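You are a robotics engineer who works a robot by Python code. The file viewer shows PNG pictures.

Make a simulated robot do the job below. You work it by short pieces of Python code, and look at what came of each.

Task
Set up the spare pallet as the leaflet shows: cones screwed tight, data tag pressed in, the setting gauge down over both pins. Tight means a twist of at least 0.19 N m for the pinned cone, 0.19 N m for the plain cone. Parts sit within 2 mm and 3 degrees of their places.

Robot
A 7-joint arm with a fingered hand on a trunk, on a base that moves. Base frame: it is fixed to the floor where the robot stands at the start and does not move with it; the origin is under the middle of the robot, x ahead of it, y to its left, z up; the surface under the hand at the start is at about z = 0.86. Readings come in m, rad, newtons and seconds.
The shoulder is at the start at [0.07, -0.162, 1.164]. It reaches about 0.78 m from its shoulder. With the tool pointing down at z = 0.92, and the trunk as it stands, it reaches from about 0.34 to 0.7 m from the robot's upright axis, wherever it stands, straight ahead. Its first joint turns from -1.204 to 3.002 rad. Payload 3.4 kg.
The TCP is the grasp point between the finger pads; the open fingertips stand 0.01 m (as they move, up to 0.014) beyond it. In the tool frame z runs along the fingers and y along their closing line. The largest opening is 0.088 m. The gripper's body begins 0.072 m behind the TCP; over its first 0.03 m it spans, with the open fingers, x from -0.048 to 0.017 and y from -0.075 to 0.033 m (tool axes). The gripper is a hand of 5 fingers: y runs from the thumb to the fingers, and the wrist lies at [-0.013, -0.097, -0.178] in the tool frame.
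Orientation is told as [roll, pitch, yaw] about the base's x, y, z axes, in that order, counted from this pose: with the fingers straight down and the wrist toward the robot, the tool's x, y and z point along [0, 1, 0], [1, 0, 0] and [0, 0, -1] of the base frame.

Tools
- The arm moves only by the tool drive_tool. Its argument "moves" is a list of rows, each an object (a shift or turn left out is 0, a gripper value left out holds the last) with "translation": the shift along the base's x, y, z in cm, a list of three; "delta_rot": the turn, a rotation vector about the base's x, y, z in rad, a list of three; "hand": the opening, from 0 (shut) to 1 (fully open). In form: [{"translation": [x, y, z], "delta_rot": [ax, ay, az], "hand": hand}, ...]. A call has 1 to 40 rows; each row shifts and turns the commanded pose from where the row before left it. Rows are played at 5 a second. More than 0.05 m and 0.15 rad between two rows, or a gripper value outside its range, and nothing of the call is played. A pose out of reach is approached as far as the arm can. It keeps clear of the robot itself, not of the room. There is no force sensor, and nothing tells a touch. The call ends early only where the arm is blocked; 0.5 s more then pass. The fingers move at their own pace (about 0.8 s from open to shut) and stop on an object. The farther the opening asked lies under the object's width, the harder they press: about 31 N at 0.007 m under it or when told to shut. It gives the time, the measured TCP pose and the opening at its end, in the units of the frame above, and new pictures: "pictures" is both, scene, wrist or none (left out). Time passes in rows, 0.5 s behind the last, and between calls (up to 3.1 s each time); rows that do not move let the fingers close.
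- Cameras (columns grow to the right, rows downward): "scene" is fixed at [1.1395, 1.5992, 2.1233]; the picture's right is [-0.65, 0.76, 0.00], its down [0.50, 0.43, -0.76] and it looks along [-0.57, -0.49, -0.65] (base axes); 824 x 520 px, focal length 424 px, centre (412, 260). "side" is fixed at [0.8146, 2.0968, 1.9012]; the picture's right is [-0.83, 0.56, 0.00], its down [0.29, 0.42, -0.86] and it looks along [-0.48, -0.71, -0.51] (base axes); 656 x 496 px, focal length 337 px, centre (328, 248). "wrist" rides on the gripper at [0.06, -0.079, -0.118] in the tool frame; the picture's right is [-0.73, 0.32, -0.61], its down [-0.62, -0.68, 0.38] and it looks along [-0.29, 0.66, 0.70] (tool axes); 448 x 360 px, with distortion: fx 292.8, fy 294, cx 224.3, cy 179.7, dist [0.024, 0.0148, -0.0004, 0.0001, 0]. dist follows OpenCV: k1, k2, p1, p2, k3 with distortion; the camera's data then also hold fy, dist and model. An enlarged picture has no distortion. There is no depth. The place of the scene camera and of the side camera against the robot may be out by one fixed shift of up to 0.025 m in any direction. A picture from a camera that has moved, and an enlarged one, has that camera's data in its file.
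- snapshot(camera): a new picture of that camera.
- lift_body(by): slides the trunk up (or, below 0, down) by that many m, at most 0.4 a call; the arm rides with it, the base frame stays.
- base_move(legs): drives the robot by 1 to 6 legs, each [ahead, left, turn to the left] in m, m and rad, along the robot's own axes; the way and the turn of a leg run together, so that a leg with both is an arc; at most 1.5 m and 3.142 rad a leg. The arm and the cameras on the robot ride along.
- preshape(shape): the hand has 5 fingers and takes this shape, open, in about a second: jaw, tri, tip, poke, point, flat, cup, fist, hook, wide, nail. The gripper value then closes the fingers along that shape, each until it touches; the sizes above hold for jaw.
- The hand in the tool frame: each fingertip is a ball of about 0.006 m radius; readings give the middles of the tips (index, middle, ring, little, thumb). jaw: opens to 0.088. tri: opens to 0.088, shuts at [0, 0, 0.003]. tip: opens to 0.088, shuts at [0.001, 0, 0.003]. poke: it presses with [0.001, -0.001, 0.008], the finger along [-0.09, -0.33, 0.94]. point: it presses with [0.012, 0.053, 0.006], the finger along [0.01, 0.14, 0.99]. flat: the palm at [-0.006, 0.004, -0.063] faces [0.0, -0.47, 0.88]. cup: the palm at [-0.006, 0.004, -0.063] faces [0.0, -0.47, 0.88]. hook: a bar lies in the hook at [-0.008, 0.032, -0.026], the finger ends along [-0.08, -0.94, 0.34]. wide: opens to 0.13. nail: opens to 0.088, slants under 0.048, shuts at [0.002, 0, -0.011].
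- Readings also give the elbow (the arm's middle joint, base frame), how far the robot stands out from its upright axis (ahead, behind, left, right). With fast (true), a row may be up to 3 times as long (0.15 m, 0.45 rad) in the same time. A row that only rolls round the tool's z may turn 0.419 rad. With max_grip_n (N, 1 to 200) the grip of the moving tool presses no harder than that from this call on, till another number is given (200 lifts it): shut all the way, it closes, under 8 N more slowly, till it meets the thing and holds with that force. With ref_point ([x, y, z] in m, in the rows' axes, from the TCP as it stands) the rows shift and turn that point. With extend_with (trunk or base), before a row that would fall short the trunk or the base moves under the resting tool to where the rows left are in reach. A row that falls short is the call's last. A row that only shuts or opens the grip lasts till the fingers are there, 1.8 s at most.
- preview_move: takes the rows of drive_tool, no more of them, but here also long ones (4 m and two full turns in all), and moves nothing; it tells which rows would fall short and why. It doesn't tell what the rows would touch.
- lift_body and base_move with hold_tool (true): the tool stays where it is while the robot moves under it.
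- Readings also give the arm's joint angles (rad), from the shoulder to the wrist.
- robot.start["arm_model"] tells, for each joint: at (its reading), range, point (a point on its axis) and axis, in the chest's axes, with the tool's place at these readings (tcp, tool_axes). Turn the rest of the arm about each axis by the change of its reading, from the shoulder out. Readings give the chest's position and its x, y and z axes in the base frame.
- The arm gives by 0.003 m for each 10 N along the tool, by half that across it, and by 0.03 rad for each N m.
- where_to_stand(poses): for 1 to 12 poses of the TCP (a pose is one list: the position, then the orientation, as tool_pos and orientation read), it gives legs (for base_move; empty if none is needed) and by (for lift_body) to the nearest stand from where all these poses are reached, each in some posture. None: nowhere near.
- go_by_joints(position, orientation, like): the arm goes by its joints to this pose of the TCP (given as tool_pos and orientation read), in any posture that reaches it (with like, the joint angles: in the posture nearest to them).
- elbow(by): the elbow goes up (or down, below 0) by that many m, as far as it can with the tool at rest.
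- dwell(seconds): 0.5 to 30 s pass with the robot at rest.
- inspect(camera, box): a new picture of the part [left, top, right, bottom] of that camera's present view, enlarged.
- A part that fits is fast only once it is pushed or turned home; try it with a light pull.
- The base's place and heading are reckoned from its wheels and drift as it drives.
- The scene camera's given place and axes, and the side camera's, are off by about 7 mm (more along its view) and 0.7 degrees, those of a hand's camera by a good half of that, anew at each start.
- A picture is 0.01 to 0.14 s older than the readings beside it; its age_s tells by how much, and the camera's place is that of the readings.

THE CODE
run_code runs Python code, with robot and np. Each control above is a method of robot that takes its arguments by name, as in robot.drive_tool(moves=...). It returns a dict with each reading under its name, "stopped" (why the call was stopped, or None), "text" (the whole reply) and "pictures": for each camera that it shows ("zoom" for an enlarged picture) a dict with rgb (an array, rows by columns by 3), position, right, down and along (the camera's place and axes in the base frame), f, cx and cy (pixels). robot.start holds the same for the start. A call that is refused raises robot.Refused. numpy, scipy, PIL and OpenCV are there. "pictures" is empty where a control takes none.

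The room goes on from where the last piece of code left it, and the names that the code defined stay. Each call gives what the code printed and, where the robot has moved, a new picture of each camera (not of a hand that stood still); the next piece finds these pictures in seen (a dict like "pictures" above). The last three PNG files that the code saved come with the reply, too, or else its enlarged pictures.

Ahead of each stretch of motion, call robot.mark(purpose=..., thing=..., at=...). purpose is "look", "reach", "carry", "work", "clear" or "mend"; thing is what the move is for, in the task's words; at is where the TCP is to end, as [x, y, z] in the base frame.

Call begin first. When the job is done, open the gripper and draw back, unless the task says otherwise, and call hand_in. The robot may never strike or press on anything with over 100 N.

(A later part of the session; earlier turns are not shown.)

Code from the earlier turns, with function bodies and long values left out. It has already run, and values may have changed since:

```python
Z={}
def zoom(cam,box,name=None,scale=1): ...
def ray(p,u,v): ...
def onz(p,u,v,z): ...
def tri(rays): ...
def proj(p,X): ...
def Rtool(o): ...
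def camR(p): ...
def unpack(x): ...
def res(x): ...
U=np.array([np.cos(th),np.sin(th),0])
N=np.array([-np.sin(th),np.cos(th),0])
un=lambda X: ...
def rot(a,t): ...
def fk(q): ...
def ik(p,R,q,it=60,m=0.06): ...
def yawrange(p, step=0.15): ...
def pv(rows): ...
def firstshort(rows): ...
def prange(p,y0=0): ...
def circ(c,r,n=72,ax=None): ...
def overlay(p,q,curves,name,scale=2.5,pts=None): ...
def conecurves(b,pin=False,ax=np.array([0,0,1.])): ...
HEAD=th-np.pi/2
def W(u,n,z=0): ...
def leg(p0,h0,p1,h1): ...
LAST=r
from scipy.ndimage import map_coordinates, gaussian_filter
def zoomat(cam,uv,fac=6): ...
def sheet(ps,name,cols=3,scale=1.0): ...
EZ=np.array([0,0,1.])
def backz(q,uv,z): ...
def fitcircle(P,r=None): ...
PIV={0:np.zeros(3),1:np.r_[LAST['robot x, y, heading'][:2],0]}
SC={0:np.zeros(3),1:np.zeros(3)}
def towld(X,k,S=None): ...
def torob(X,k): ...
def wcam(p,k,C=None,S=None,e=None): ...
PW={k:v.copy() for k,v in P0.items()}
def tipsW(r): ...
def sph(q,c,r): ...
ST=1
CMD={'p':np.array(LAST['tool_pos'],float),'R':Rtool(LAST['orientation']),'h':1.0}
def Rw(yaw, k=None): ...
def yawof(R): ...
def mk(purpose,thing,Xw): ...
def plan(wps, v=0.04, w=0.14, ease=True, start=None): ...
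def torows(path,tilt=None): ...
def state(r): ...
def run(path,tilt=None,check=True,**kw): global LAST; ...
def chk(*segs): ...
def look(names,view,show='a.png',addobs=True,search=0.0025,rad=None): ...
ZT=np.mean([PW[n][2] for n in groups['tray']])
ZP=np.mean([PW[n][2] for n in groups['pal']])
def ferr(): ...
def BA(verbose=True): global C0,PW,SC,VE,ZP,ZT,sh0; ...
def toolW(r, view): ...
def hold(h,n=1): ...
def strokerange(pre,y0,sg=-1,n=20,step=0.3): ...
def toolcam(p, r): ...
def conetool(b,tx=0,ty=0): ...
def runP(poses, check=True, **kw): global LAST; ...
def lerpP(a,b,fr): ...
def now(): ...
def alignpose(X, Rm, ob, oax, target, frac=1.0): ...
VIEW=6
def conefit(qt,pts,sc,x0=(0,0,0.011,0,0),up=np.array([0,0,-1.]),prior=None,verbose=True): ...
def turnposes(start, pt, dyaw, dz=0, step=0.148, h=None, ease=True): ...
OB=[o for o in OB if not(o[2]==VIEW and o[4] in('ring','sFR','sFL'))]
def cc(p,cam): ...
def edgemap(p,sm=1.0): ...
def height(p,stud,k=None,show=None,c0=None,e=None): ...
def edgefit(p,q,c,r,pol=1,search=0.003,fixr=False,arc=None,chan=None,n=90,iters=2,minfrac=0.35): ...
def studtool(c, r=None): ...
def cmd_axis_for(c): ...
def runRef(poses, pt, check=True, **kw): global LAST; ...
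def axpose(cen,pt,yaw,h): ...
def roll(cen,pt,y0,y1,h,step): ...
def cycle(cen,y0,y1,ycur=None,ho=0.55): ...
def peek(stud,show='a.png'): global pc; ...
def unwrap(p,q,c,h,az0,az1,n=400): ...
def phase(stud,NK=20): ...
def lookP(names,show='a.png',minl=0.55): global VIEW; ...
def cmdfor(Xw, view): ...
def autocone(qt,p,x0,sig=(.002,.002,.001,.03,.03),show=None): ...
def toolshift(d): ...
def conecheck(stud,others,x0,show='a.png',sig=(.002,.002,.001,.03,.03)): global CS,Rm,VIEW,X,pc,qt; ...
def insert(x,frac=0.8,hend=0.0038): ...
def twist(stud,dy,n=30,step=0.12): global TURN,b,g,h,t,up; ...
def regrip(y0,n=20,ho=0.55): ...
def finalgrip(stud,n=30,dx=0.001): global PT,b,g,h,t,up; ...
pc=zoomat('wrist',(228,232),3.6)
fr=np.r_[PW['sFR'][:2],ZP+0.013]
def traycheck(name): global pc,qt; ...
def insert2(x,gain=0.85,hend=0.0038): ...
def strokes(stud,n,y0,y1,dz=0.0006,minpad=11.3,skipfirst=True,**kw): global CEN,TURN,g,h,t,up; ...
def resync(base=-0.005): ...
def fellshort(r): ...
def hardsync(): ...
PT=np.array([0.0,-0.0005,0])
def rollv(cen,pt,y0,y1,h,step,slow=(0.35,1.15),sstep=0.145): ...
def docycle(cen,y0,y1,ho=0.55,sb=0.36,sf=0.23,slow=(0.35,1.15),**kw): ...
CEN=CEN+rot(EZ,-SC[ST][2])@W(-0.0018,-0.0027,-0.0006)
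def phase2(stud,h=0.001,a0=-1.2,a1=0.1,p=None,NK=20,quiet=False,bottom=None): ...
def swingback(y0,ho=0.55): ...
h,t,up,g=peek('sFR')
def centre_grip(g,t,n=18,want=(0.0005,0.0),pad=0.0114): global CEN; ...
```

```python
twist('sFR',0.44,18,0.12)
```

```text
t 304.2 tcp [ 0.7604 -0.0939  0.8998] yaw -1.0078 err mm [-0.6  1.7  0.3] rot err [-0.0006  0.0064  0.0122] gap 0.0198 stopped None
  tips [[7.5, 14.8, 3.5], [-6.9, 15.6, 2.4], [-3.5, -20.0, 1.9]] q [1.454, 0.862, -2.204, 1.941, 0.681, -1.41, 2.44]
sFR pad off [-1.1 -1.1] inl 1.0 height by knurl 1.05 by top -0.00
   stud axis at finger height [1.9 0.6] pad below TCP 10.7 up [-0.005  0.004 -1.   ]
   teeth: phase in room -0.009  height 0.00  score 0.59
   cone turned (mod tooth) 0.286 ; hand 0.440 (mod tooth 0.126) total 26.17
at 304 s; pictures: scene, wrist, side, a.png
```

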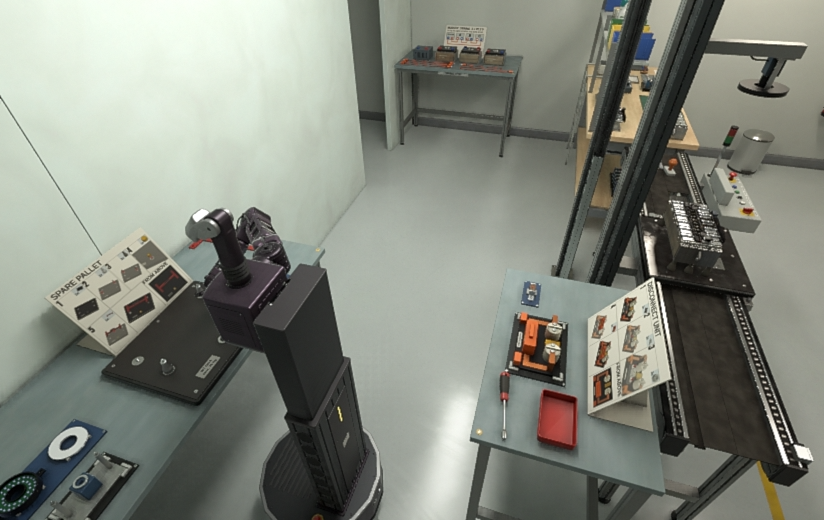

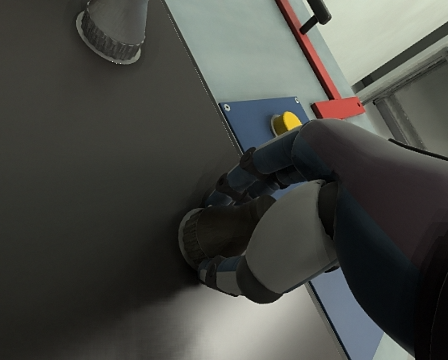

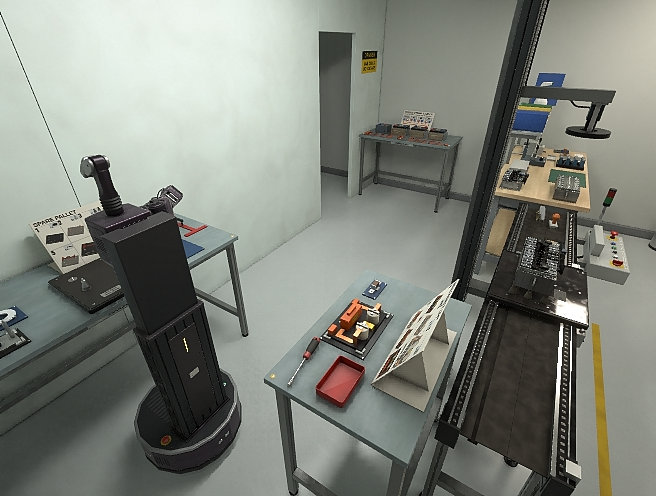

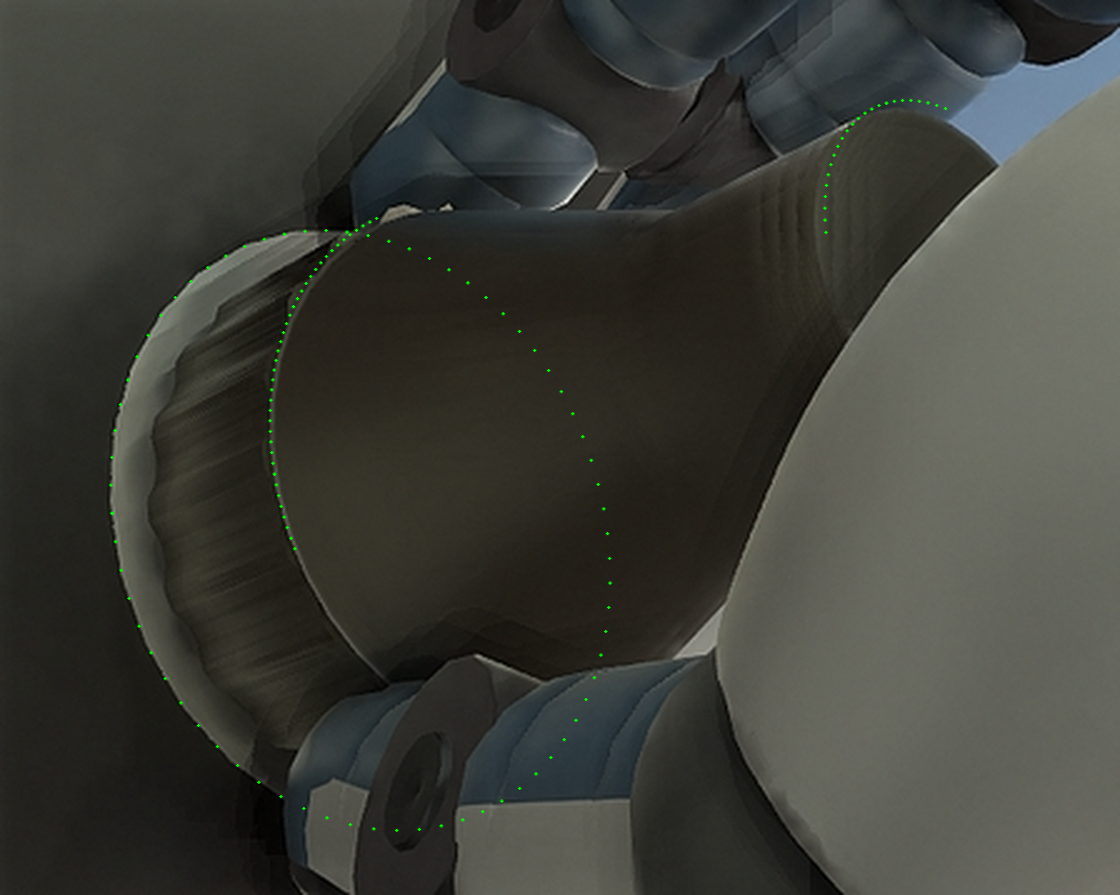

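```python
twist('sFR',0.18,18,0.09)
```

```text
t 305.1 tcp [ 0.7607 -0.0945  0.8997] yaw -1.1838 err mm [-0.3  1.   0.2] rot err [0.002  0.0036 0.0162] gap 0.0206 stopped None
  tips [[7.2, 16.3, 3.3], [-7.6, 17.1, 2.8], [-5.7, -20.5, 2.5]] q [1.567, 0.771, -2.327, 1.909, 0.86, -1.407, 2.615]
sFR pad off [-0.5 -2.8] inl 1.0 height by knurl 1.05 by top 0.25
   stud axis at finger height [3.1 0.4] pad below TCP 10.6 up [-0.004  0.001 -1.   ]
   teeth: phase in room -0.045  height 0.00  score 0.57
   cone turned (mod tooth) 0.036 ; hand 0.180 (mod tooth 0.180) total 26.35
at 305 s; pictures: scene, wrist, side, a.png
```

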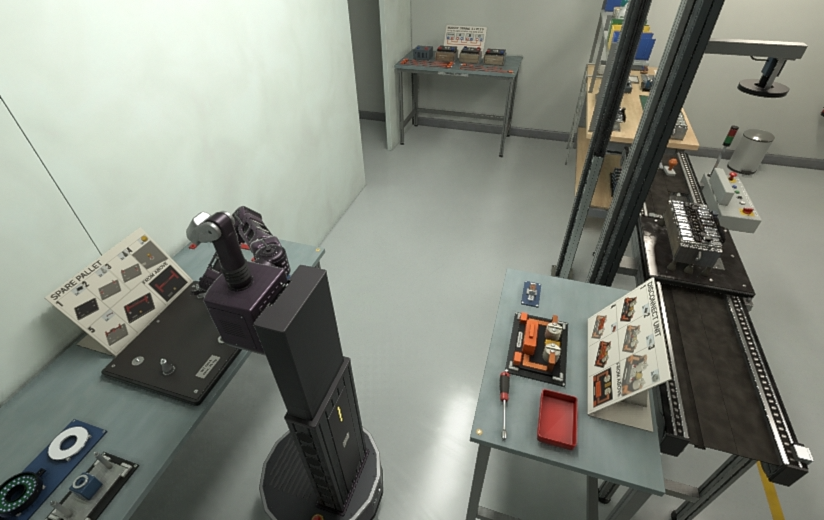

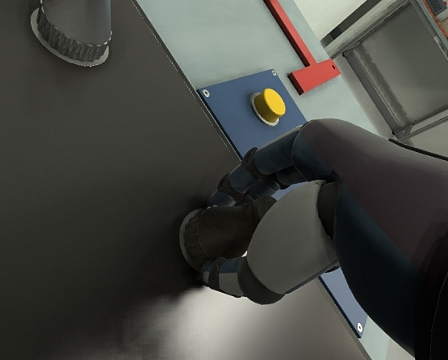

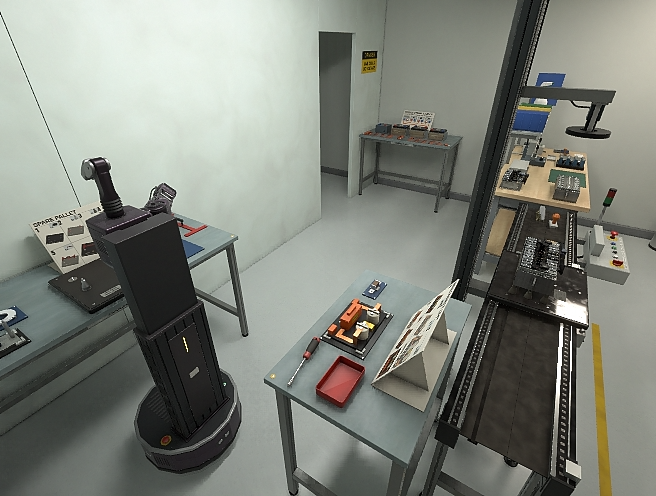

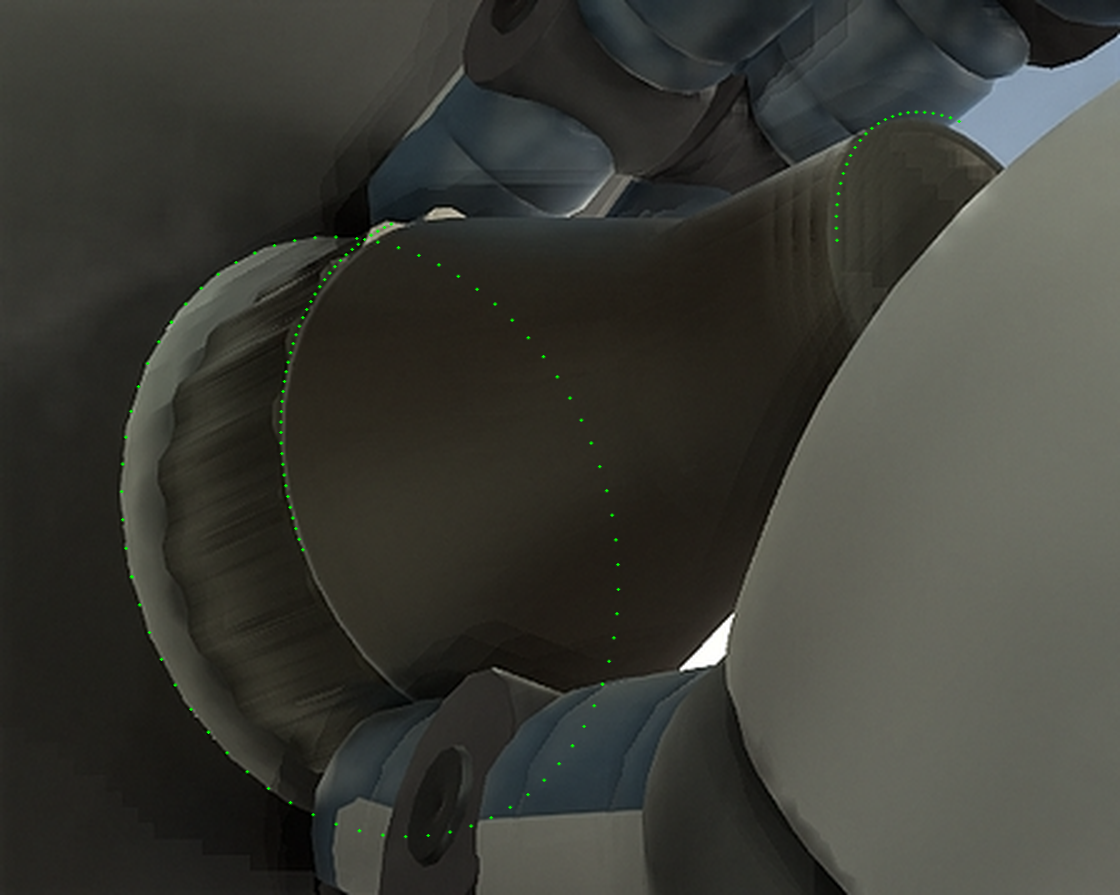

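```python
mk('clear','plain cone',fr+[0,0,0.07])
r=runP([(CMD['p'].copy(),CMD['R'],0.55)])
pc=zoomat('wrist',(228,232),3.6);b=phase2('sFR',0.0003,a1=0.6)
here=towld(CMD['p'],ST);y=CMD['yaw']
g=np.r_[PW['D2'][:2],ZT+0.011];yg=-0.4
p1=plan([(here+[0,0,0.055],y,0.55)],v=0.025,ease=False)
p2=plan([(here+[0,0,0.07]-0.015*U,y+0.12,0.55),(g+[0,0,0.085]+0.015*U,yg-0.1,0.55),(g+[0,0,0.062],yg,0.55)],v=0.04,w=0.148,start=p1[-1])
mk('reach','plain cone',g)
r=run(p1+p2);print(r['joint angles'])
o=lookP(['D2','tA','tB','tD','tag'])
```

```text
t 306.6 tcp [ 0.7625 -0.0963  0.8991] yaw -1.1988 err mm [ 1.5 -0.8 -0.4] rot err [0.0049 0.005  0.0012] gap 0.0482 stopped None
  ! joints allow a turn about the tool's z of [0.698, -1.745]
  tips [[7.1, 30.2, 2.6], [-7.9, 30.5, 4.3], [-0.5, -30.9, 3.0]] q [1.566, 0.768, -2.321, 1.901, 0.871, -1.408, 2.62]
   teeth: phase in room -0.041  height 0.10  score 0.50
t 309.8 tcp [ 0.6315 -0.0471  0.9425] yaw -0.4008 err mm [ 1.5 -1.5  0.1] rot err [-0.0059 -0.0042 -0.0008] gap 0.0481 stopped None
  ! joints allow a turn about the tool's z of [1.396, -0.349]
[2.018, 1.592, -2.58, 2.059, 0.531, -0.817, 1.396]
D2 d mm [ 0.9 -0.8] r 0.0085 inl 0.63
tA d mm [0.8 0.4] r 0.0034 inl 1.0
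tD d mm [1.9 0. ] r 0.0028 inl 0.3
tag d mm [1.1 0.2] r 0.0148 inl 0.78
at 310 s; pictures: scene, wrist, side, a.png
```

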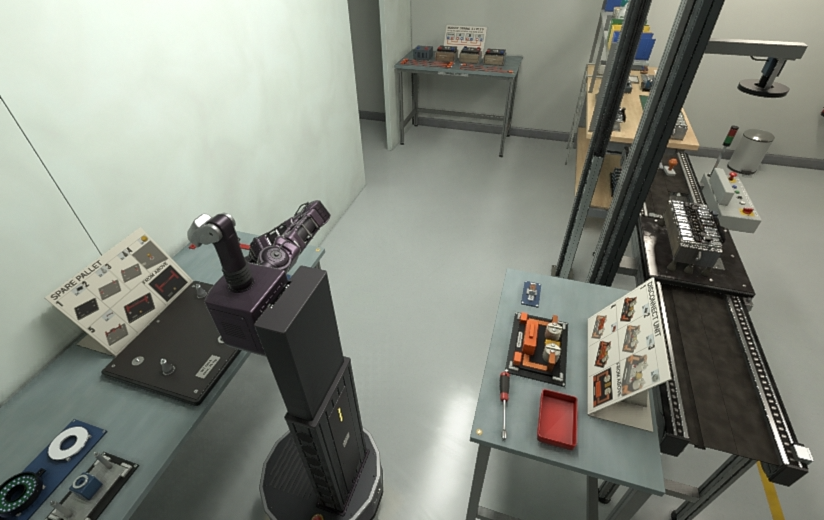

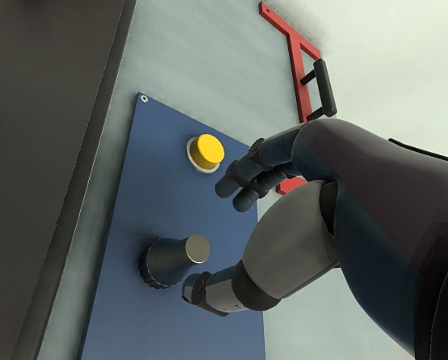

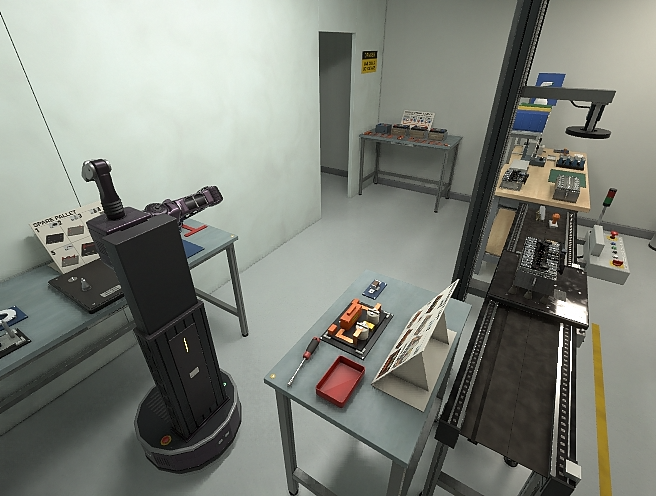

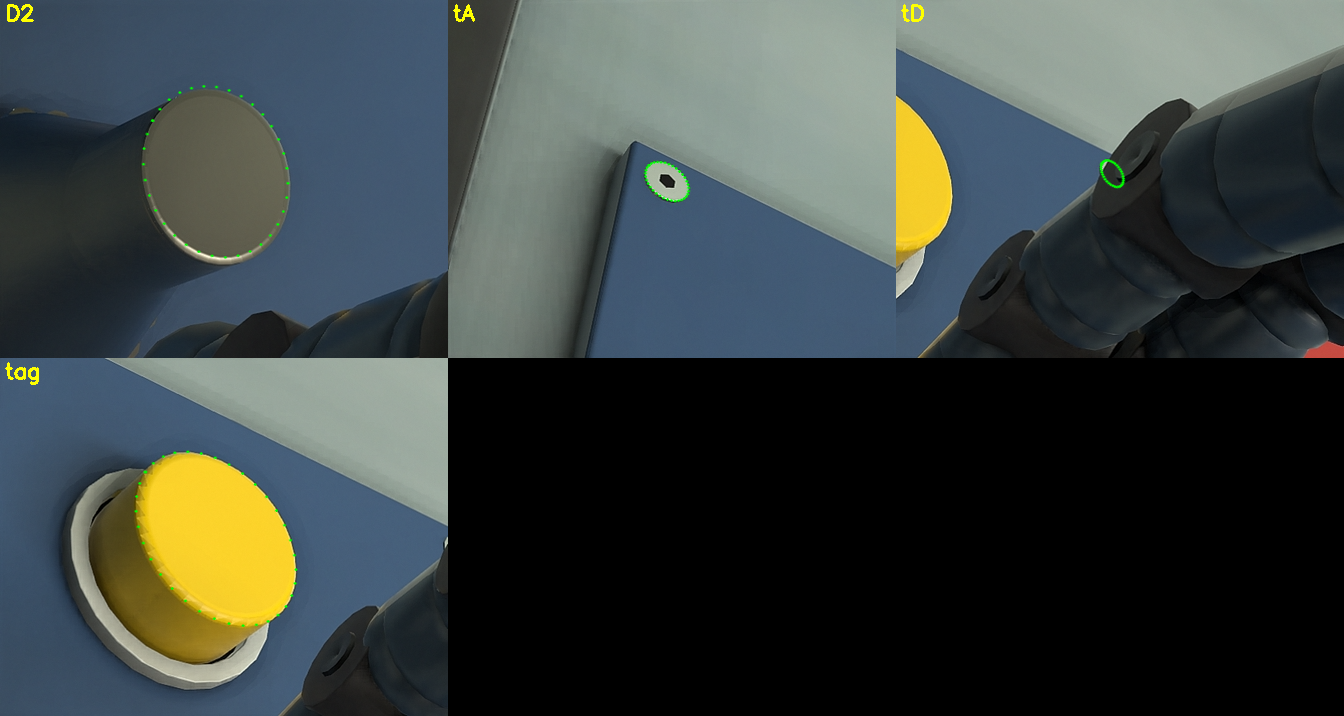

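```python
for n in ['tA','tag']: OB.append(o[n])
BA(False)
ZG1=zoom('wrist',[250,0,390,125],'b.png',2.5);VG1=VIEW
gc=cmdfor(g,VIEW)
r=run(plan([(gc,yg,0.52)],v=0.022))
x=traycheck('D2')
```

```text
t 311.3 tcp [ 0.6295 -0.0456  0.8808] yaw -0.403 err mm [ 0.5 -1.1  1.1] rot err [-0.0059 -0.0052 -0.0029] gap 0.0456 stopped None
  ! joints allow a turn about the tool's z of [2.269, -0.524]
by readings [ 0.5 -0.2 11.5]
auto cone [0.11, 0.21, 11.53] [0.0034 0.0045] -62.2
at 311 s; pictures: scene, wrist, side, b.png, a.png
```

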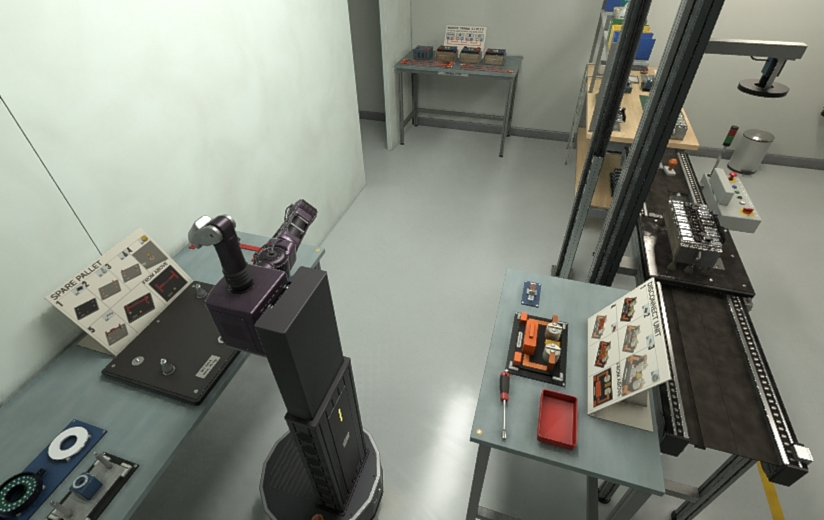

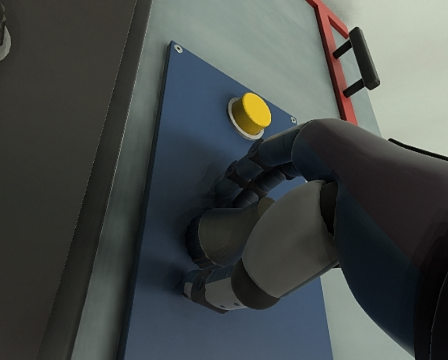

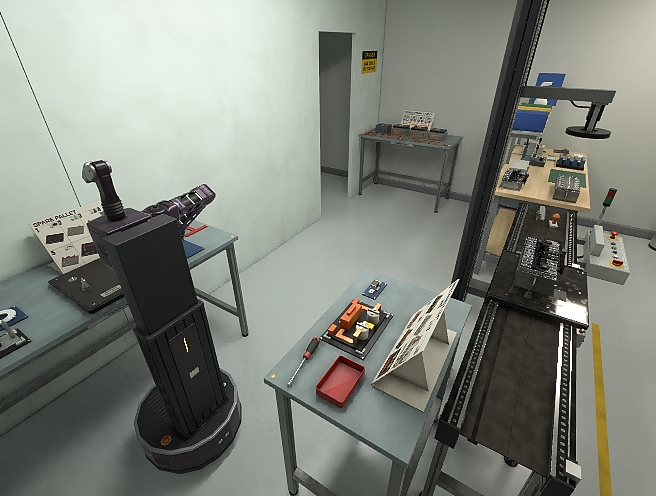

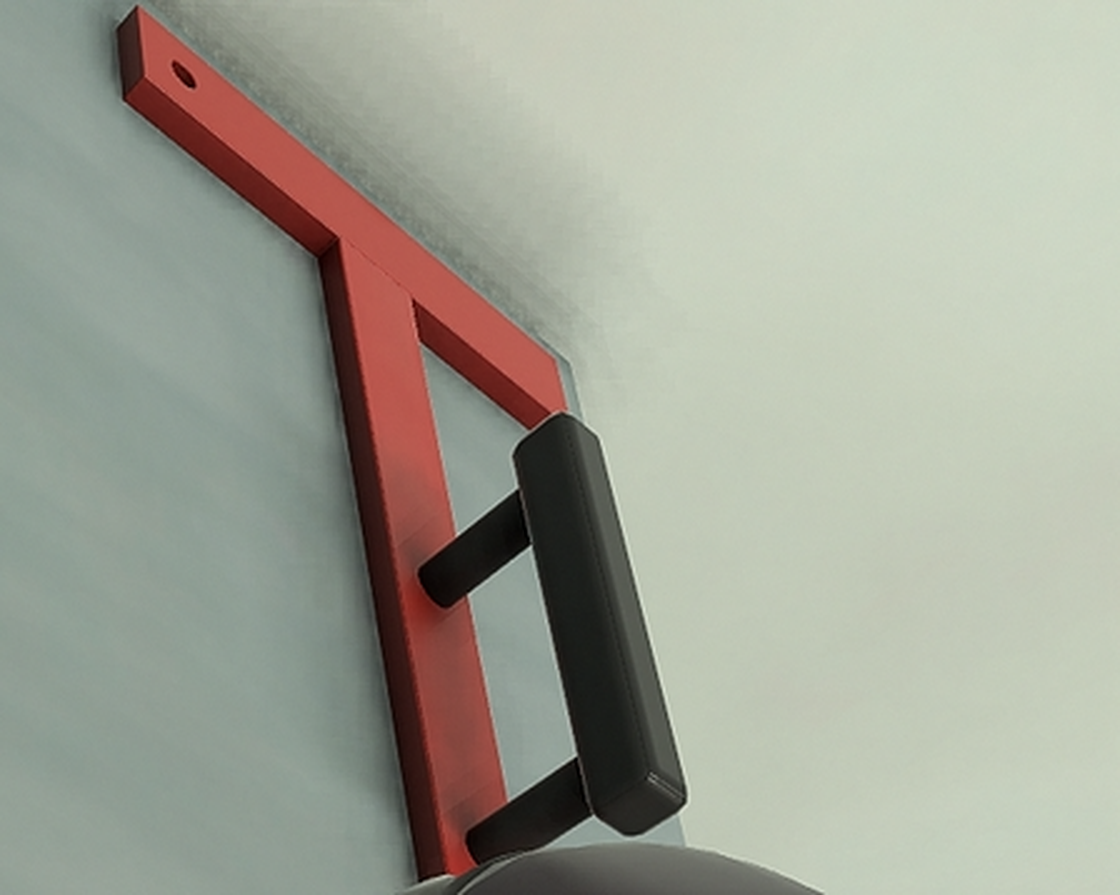

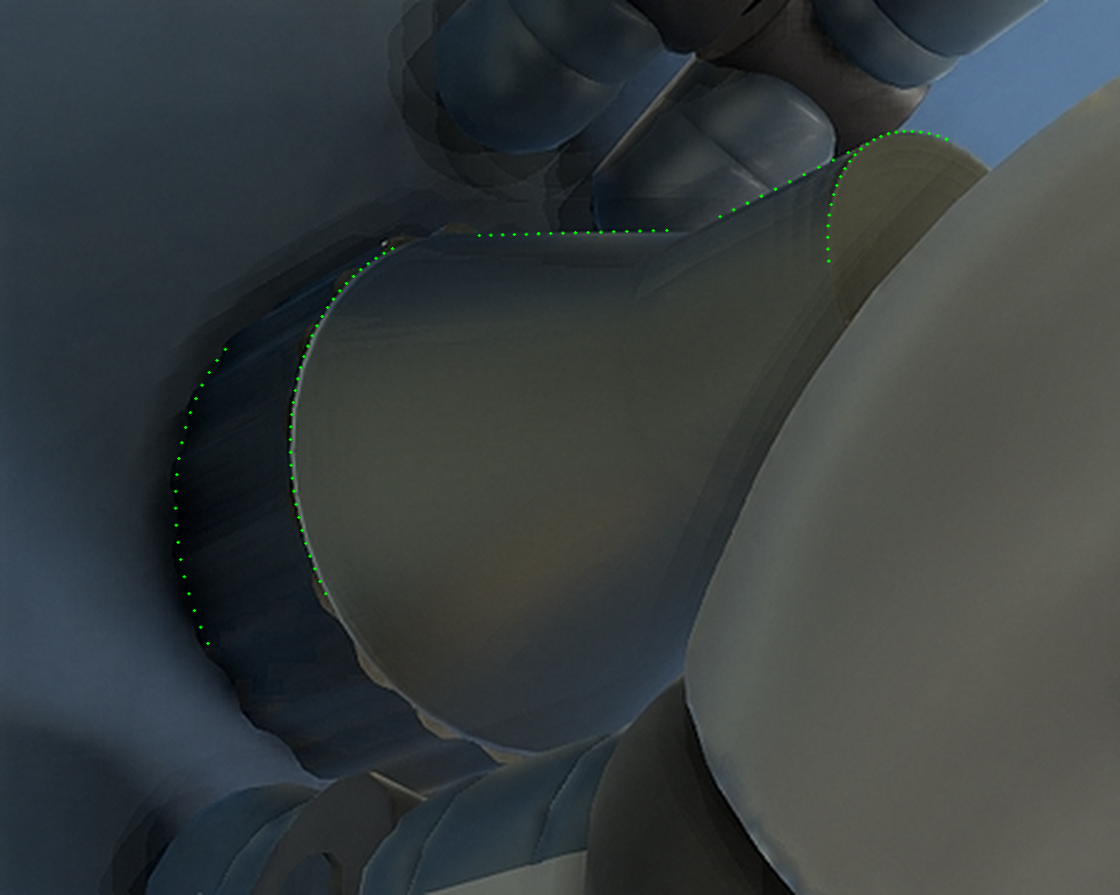

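```python
for a,b_ in [((133,290),(20,188)),((490,29),(477,38))]:
    print('leaflet top',un(tri([ray(cc(Z['leaf'],'scene'),*a),ray(cc(Z['leaf2'],'side'),*b_)])[0]))
print('leaflet foot',un(onz(cc(Z['leaf'],'scene'),399,505,0.866)))
r=run(hold(0.0),max_grip_n=11)
assert 0.02<r['finger_gap']<0.036
gw=towld(CMD['p'],ST);y0=2.05
bl=np.r_[PW['sBL'][:2],ZP+0.013];pre=bl-0.08*U+0.06*N;pre[2]=0.965
p1=plan([(gw+[0,0,0.05],yg,None)],v=0.025,ease=False)
p2=plan([(np.r_[gw[:2],0.975]+0.04*U,yg+0.2,None),(W(0.85,-0.12,0.985),0.9,None),(pre,y0,None)],v=0.045,w=0.148,start=p1[-1])
mk('carry','plain cone',bl)
r=run(p1+p2);print(r['fingertips'],r['joint angles'])
```

```text
leaflet top [ 1.1048 -0.4932  1.1242]
leaflet top [ 0.6897 -0.4866  1.1267]
leaflet foot [ 1.1029 -0.3436  0.866 ]
t 312.6 tcp [ 0.6326 -0.0455  0.8788] yaw -0.401 err mm [ 3.6 -1.  -0.9] rot err [-0.0049 -0.0041 -0.001 ] gap 0.0263 stopped None
  ! joints allow a turn about the tool's z of [2.094, -0.524]
t 317.8 tcp [ 1.0286 -0.1687  0.9656] yaw 2.048 err mm [1.  0.1 0.6] rot err [ 0.0025 -0.0032 -0.002 ] gap 0.0238 stopped None
  ! joints allow a turn about the tool's z of [0.873, -0.349]
[[0.0067, 0.016, 0.0035], [-0.0074, 0.0163, 0.0028], [-0.0208, -0.0027, -0.0545], [-0.0308, -0.0043, -0.0579], [-0.0005, -0.0202, 0.0027]] [1.431, 0.342, -1.772, 1.082, 2.248, -1.18, -1.524]
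at 318 s; pictures: scene, wrist, side
```

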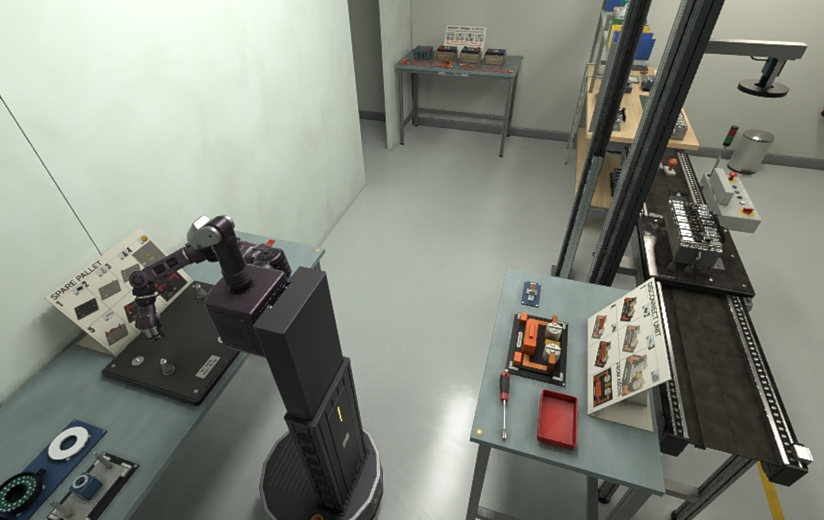

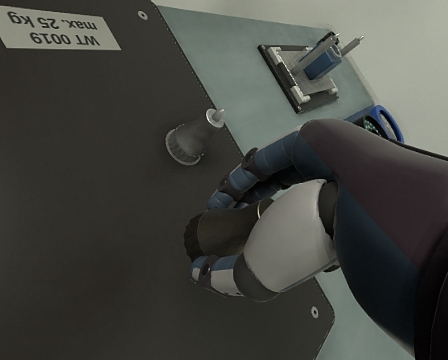

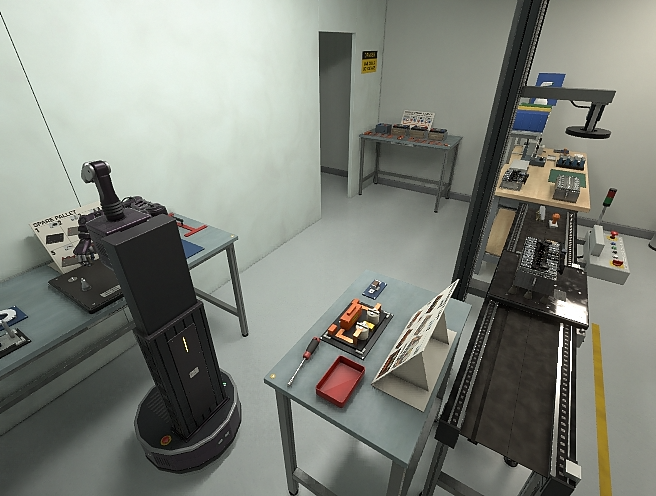

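```python
def newstand(r):
    global ST,LAST
    old=ST;ST=max(SC)+1;PIV[ST]=np.r_[r['robot x, y, heading'][:2],0]
    SC[ST]=np.r_[(towld(PIV[ST],old)-PIV[ST])[:2],SC[old][2]]
    R_=Rtool(r['orientation']);y=yawof(R_);y+=2*np.pi*np.round((CMD['yaw']-y)/(2*np.pi))
    dh=r['robot x, y, heading'][2]-LAST['robot x, y, heading'][2]
    Rn=rot(EZ,dh)@CMD['R'];yy=yawof(Rn);yy+=2*np.pi*np.round((CMD['yaw']-yy)/(2*np.pi))
    CMD.update(p=np.array(r['tool_pos'],float),R=Rn,yaw=yy);LAST=r;state(r)
    print('base',un(towld(PIV[ST],ST)),r['robot x, y, heading'][2]+SC[ST][2]-HEAD)
r=robot.base_move(legs=[[0.06,0.08,0.0]]);print({k:v for k,v in r.items() if k in('stopped','cut short')});newstand(r)
o=lookP(['sBL','c3','c4','c5','ring'])
```

```text
{'stopped': None}
t 319.6 tcp [ 1.1072 -0.2279  0.9658] yaw 2.048 err mm [0. 0. 0.] rot err [ 0.0025 -0.0032 -0.007 ] gap 0.0237 stopped None
base [1.1136 0.2864 0.    ] 0.005035581938620082
sBL d mm [-1.6  0.6] r 0.0188 inl 1.0
c4 d mm [-1.5  0.8] r 0.0051 inl 1.0
at 320 s; pictures: scene, wrist, side, a.png
```

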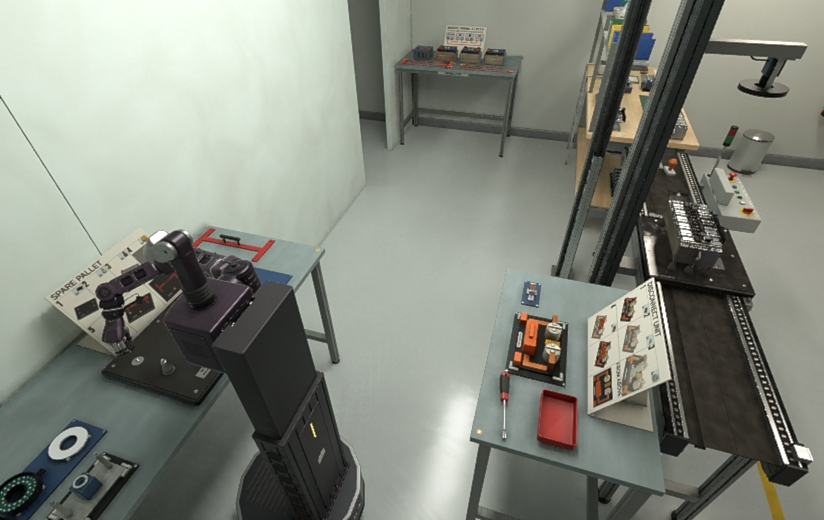

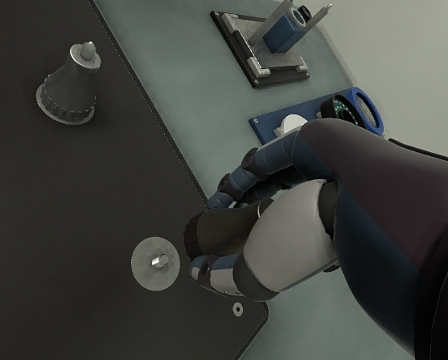

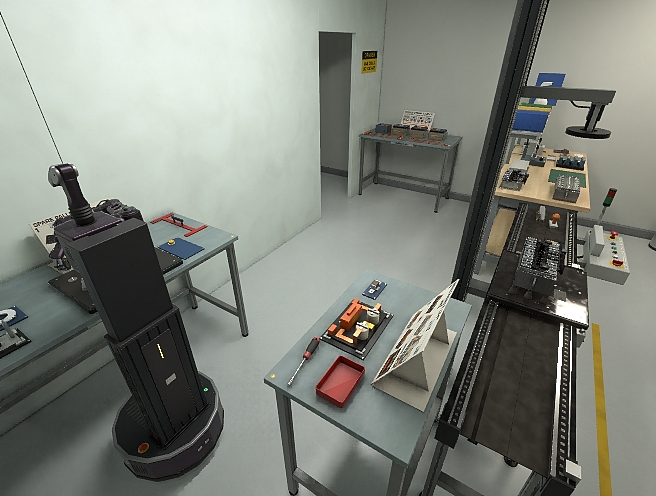

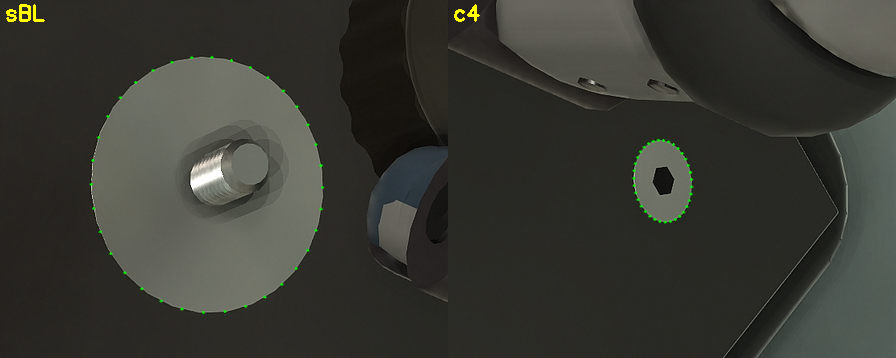

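```python
import inspect as _ins
print(list(o.keys()))
for n in o: OB.append(o[n])
BA()
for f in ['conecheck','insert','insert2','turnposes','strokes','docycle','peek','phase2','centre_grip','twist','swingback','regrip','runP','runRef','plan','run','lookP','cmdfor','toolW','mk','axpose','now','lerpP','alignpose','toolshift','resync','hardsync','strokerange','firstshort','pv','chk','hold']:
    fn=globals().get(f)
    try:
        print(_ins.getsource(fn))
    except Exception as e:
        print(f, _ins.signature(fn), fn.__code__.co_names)
print(CMD, ST)
print({k:LAST[k] for k in LAST if k not in('pictures','text')})
```

```text
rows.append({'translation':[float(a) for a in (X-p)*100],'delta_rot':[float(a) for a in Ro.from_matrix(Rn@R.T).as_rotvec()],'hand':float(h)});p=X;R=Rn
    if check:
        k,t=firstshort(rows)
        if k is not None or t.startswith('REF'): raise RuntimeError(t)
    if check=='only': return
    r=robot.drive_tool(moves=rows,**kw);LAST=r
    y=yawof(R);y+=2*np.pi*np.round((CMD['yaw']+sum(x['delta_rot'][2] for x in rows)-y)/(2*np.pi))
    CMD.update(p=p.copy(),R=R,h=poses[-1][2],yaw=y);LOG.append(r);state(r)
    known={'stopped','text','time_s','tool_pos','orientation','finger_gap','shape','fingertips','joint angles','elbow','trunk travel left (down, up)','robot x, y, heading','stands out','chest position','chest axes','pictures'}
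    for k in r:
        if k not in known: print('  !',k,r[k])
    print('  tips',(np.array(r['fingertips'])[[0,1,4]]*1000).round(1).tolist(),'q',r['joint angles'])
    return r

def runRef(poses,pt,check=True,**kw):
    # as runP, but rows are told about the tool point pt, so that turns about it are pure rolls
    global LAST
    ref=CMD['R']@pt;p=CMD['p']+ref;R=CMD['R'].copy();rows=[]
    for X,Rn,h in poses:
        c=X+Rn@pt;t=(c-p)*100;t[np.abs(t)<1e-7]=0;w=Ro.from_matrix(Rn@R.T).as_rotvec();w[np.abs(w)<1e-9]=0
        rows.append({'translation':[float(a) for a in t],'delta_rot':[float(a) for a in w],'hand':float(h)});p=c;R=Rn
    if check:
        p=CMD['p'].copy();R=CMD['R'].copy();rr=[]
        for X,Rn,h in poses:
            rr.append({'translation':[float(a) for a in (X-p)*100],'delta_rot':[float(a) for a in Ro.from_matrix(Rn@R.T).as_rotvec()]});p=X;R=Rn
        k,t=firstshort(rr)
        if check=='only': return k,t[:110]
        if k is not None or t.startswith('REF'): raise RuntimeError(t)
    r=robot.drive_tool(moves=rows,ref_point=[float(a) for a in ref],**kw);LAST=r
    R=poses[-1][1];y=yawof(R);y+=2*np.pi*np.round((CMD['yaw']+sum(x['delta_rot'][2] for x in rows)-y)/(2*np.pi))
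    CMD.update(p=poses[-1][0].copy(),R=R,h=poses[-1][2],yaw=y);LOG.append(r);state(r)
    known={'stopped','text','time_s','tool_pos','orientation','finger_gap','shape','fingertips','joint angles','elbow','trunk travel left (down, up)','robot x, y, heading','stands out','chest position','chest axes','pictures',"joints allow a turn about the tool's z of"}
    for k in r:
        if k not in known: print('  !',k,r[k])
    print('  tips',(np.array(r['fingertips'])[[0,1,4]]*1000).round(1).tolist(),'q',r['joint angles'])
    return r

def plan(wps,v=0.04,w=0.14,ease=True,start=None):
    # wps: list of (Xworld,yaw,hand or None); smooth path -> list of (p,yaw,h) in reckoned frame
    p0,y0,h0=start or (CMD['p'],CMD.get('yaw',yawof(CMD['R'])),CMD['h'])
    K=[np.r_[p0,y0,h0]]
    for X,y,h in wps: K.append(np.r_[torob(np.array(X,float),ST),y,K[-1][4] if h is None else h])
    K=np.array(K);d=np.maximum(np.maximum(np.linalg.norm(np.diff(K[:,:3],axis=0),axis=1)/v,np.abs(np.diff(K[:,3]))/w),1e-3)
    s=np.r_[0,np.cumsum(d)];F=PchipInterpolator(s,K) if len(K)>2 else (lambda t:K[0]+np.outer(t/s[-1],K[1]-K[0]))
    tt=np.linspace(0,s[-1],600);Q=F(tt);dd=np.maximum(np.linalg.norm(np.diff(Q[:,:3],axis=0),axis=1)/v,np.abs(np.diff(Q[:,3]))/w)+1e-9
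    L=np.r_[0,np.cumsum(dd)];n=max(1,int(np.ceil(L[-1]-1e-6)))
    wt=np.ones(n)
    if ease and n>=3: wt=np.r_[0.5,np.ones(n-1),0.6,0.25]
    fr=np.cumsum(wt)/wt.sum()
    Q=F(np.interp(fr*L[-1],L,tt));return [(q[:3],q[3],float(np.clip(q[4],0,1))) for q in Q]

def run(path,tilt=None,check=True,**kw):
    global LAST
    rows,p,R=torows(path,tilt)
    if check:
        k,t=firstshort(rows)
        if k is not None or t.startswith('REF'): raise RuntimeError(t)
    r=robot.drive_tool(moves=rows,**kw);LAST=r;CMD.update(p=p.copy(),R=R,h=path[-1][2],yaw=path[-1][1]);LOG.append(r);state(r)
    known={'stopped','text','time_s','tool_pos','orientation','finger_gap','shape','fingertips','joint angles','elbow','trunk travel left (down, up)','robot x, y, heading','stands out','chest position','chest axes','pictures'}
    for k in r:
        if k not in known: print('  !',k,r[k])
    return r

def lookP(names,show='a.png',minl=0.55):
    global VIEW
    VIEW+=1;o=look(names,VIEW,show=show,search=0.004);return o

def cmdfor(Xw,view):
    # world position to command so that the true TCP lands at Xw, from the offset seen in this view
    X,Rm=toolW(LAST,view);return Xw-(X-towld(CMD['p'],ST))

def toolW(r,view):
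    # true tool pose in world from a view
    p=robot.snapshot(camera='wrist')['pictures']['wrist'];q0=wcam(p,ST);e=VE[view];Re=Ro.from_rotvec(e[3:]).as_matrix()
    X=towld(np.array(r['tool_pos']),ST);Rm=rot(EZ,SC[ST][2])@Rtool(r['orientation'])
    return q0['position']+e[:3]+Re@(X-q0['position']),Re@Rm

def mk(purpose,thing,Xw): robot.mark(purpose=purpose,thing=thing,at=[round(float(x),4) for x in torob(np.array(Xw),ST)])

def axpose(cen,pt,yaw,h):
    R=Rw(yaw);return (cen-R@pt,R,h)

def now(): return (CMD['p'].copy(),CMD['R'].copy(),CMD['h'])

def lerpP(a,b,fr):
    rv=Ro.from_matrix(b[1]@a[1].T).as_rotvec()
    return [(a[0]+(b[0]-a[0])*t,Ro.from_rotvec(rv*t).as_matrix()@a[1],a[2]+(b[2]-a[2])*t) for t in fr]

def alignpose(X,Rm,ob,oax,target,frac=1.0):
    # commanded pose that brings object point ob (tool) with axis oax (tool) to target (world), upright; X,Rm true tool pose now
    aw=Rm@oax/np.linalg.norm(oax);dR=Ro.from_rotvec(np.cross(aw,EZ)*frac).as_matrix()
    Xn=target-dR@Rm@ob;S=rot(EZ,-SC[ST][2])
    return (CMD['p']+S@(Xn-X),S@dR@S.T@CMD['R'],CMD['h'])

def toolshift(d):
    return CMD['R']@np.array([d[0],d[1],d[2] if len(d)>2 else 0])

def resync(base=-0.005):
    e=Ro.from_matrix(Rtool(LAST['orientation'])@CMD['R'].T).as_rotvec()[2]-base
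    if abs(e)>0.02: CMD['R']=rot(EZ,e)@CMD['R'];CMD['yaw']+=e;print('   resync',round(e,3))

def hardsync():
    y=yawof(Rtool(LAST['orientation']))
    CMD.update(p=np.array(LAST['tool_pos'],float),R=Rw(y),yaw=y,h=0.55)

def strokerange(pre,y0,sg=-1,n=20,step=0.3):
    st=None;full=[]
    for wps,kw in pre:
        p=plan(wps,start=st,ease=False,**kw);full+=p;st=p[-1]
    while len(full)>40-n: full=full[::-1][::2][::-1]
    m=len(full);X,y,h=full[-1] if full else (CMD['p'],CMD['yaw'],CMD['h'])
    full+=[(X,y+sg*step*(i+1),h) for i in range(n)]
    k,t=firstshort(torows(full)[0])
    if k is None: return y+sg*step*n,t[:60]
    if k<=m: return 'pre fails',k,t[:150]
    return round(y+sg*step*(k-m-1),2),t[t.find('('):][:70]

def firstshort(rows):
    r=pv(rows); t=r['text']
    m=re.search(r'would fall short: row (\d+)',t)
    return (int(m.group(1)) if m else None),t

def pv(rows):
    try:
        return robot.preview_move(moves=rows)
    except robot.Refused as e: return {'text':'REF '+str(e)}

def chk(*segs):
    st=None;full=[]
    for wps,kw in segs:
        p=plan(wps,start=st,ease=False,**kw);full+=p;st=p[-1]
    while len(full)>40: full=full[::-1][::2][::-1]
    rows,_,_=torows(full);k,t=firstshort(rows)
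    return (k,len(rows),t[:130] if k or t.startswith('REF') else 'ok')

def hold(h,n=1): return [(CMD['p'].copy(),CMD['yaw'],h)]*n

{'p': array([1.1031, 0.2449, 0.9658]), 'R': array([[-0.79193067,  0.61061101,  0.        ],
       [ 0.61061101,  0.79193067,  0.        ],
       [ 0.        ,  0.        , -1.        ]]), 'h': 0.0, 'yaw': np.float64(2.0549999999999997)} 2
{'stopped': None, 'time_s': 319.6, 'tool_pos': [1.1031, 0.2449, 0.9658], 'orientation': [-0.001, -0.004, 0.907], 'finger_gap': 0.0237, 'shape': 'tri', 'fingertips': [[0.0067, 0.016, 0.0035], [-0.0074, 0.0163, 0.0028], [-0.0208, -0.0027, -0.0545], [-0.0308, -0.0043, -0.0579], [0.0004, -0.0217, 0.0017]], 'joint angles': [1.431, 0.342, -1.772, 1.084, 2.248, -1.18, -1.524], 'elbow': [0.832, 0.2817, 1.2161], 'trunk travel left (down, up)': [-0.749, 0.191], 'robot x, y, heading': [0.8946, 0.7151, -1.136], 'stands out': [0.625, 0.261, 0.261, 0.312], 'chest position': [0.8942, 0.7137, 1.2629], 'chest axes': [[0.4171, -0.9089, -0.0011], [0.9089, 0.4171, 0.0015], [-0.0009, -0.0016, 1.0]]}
at 320 s; pictures: none, as the robot has not moved
```

```python
print({k:np.round(un(v),4).tolist() for k,v in PW.items()}); print(SC)
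```

```text
{'D1': [0.6246, -0.0995, 0.9181], 'D2': [0.63, -0.0456, 0.9181], 'P1': [0.5682, -0.0971, 0.9181], 'P2': [0.586, -0.0513, 0.9181], 'c1': [0.7308, -0.2969, 0.8891], 'c2': [0.7296, 0.0517, 0.889], 'c3': [1.1489, 0.0536, 0.8891], 'c4': [1.1495, -0.296, 0.889], 'c5': [0.9352, -0.2964, 0.8891], 'ga': [0.4936, -0.1807, 0.8687], 'gb': [0.4925, -0.1516, 0.8687], 'gc': [0.3305, -0.1822, 0.8687], 'gd': [0.3302, -0.1529, 0.8687], 'ge': [0.4973, -0.525, 0.8687], 'gf': [0.4956, -0.4953, 0.8687], 'gg': [0.3339, -0.5265, 0.8687], 'gh': [0.3335, -0.4972, 0.8687], 'gh1': [0.4824, -0.5121, 0.8687], 'gh2': [0.3444, -0.1681, 0.8688], 'ring': [0.934, 0.0074, 0.8934], 'sBL': [1.1075, -0.2287, 0.889], 'sBR': [0.7624, -0.2295, 0.889], 'sFL': [1.1073, -0.0933, 0.8891], 'sFR': [0.762, -0.0947, 0.889], 'tA': [0.6646, -0.1863, 0.8693], 'tB': [0.664, 0.0512, 0.8693], 'tC': [0.536, 0.0502, 0.8693], 'tD': [0.537, -0.1867, 0.8693], 'tag': [0.6008, -0.1524, 0.884], 'thumb': [0.3554, -0.1981, 1.1554], 'index': [0.4485, -0.2331, 1.1542], 'P2old': [0.6092, 0.0226, 0.9181]}
{0: array([0., 0., 0.]), 1: array([ 0.01201627, -0.00573626, -0.01858592]), 2: array([ 0.01425492, -0.00693958, -0.02080754])}
at 320 s; pictures: none, as the robot has not moved
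```

```python
bl=np.r_[PW['sBL'][:2],ZP+0.013]
tgt=cmdfor(bl+[0,0,0.015],VIEW); print(un(tgt), un(towld(CMD['p'],ST)))
mk('carry','plain cone',bl)
run(plan([(tgt,CMD['yaw'],0.0)],v=0.022))
x=conecheck('sBL',[],[-0.0005,-0.001,0.0115,0,0])
```

```text
[ 1.1075 -0.2287  0.9169] [ 1.1086 -0.2284  0.9658]
t 321.1 tcp [ 1.1085 -0.2284  0.9157] yaw 2.0479 err mm [ 1.   0.3 -1.2] rot err [ 0.0033 -0.0038 -0.0071] gap 0.0237 stopped None
  ! joints allow a turn about the tool's z of [0.873, -0.349]
auto cone [-0.56, -0.89, 10.93] [-0.0253  0.0014] -60.2
pad off [0.9 0.5] inl 1.0 r 0.01875 | cone base - stud [-0.4 -1.1 15.7] axis [ 0.008 -0.023  1.   ]
at 321 s; pictures: scene, wrist, side, a.png
```

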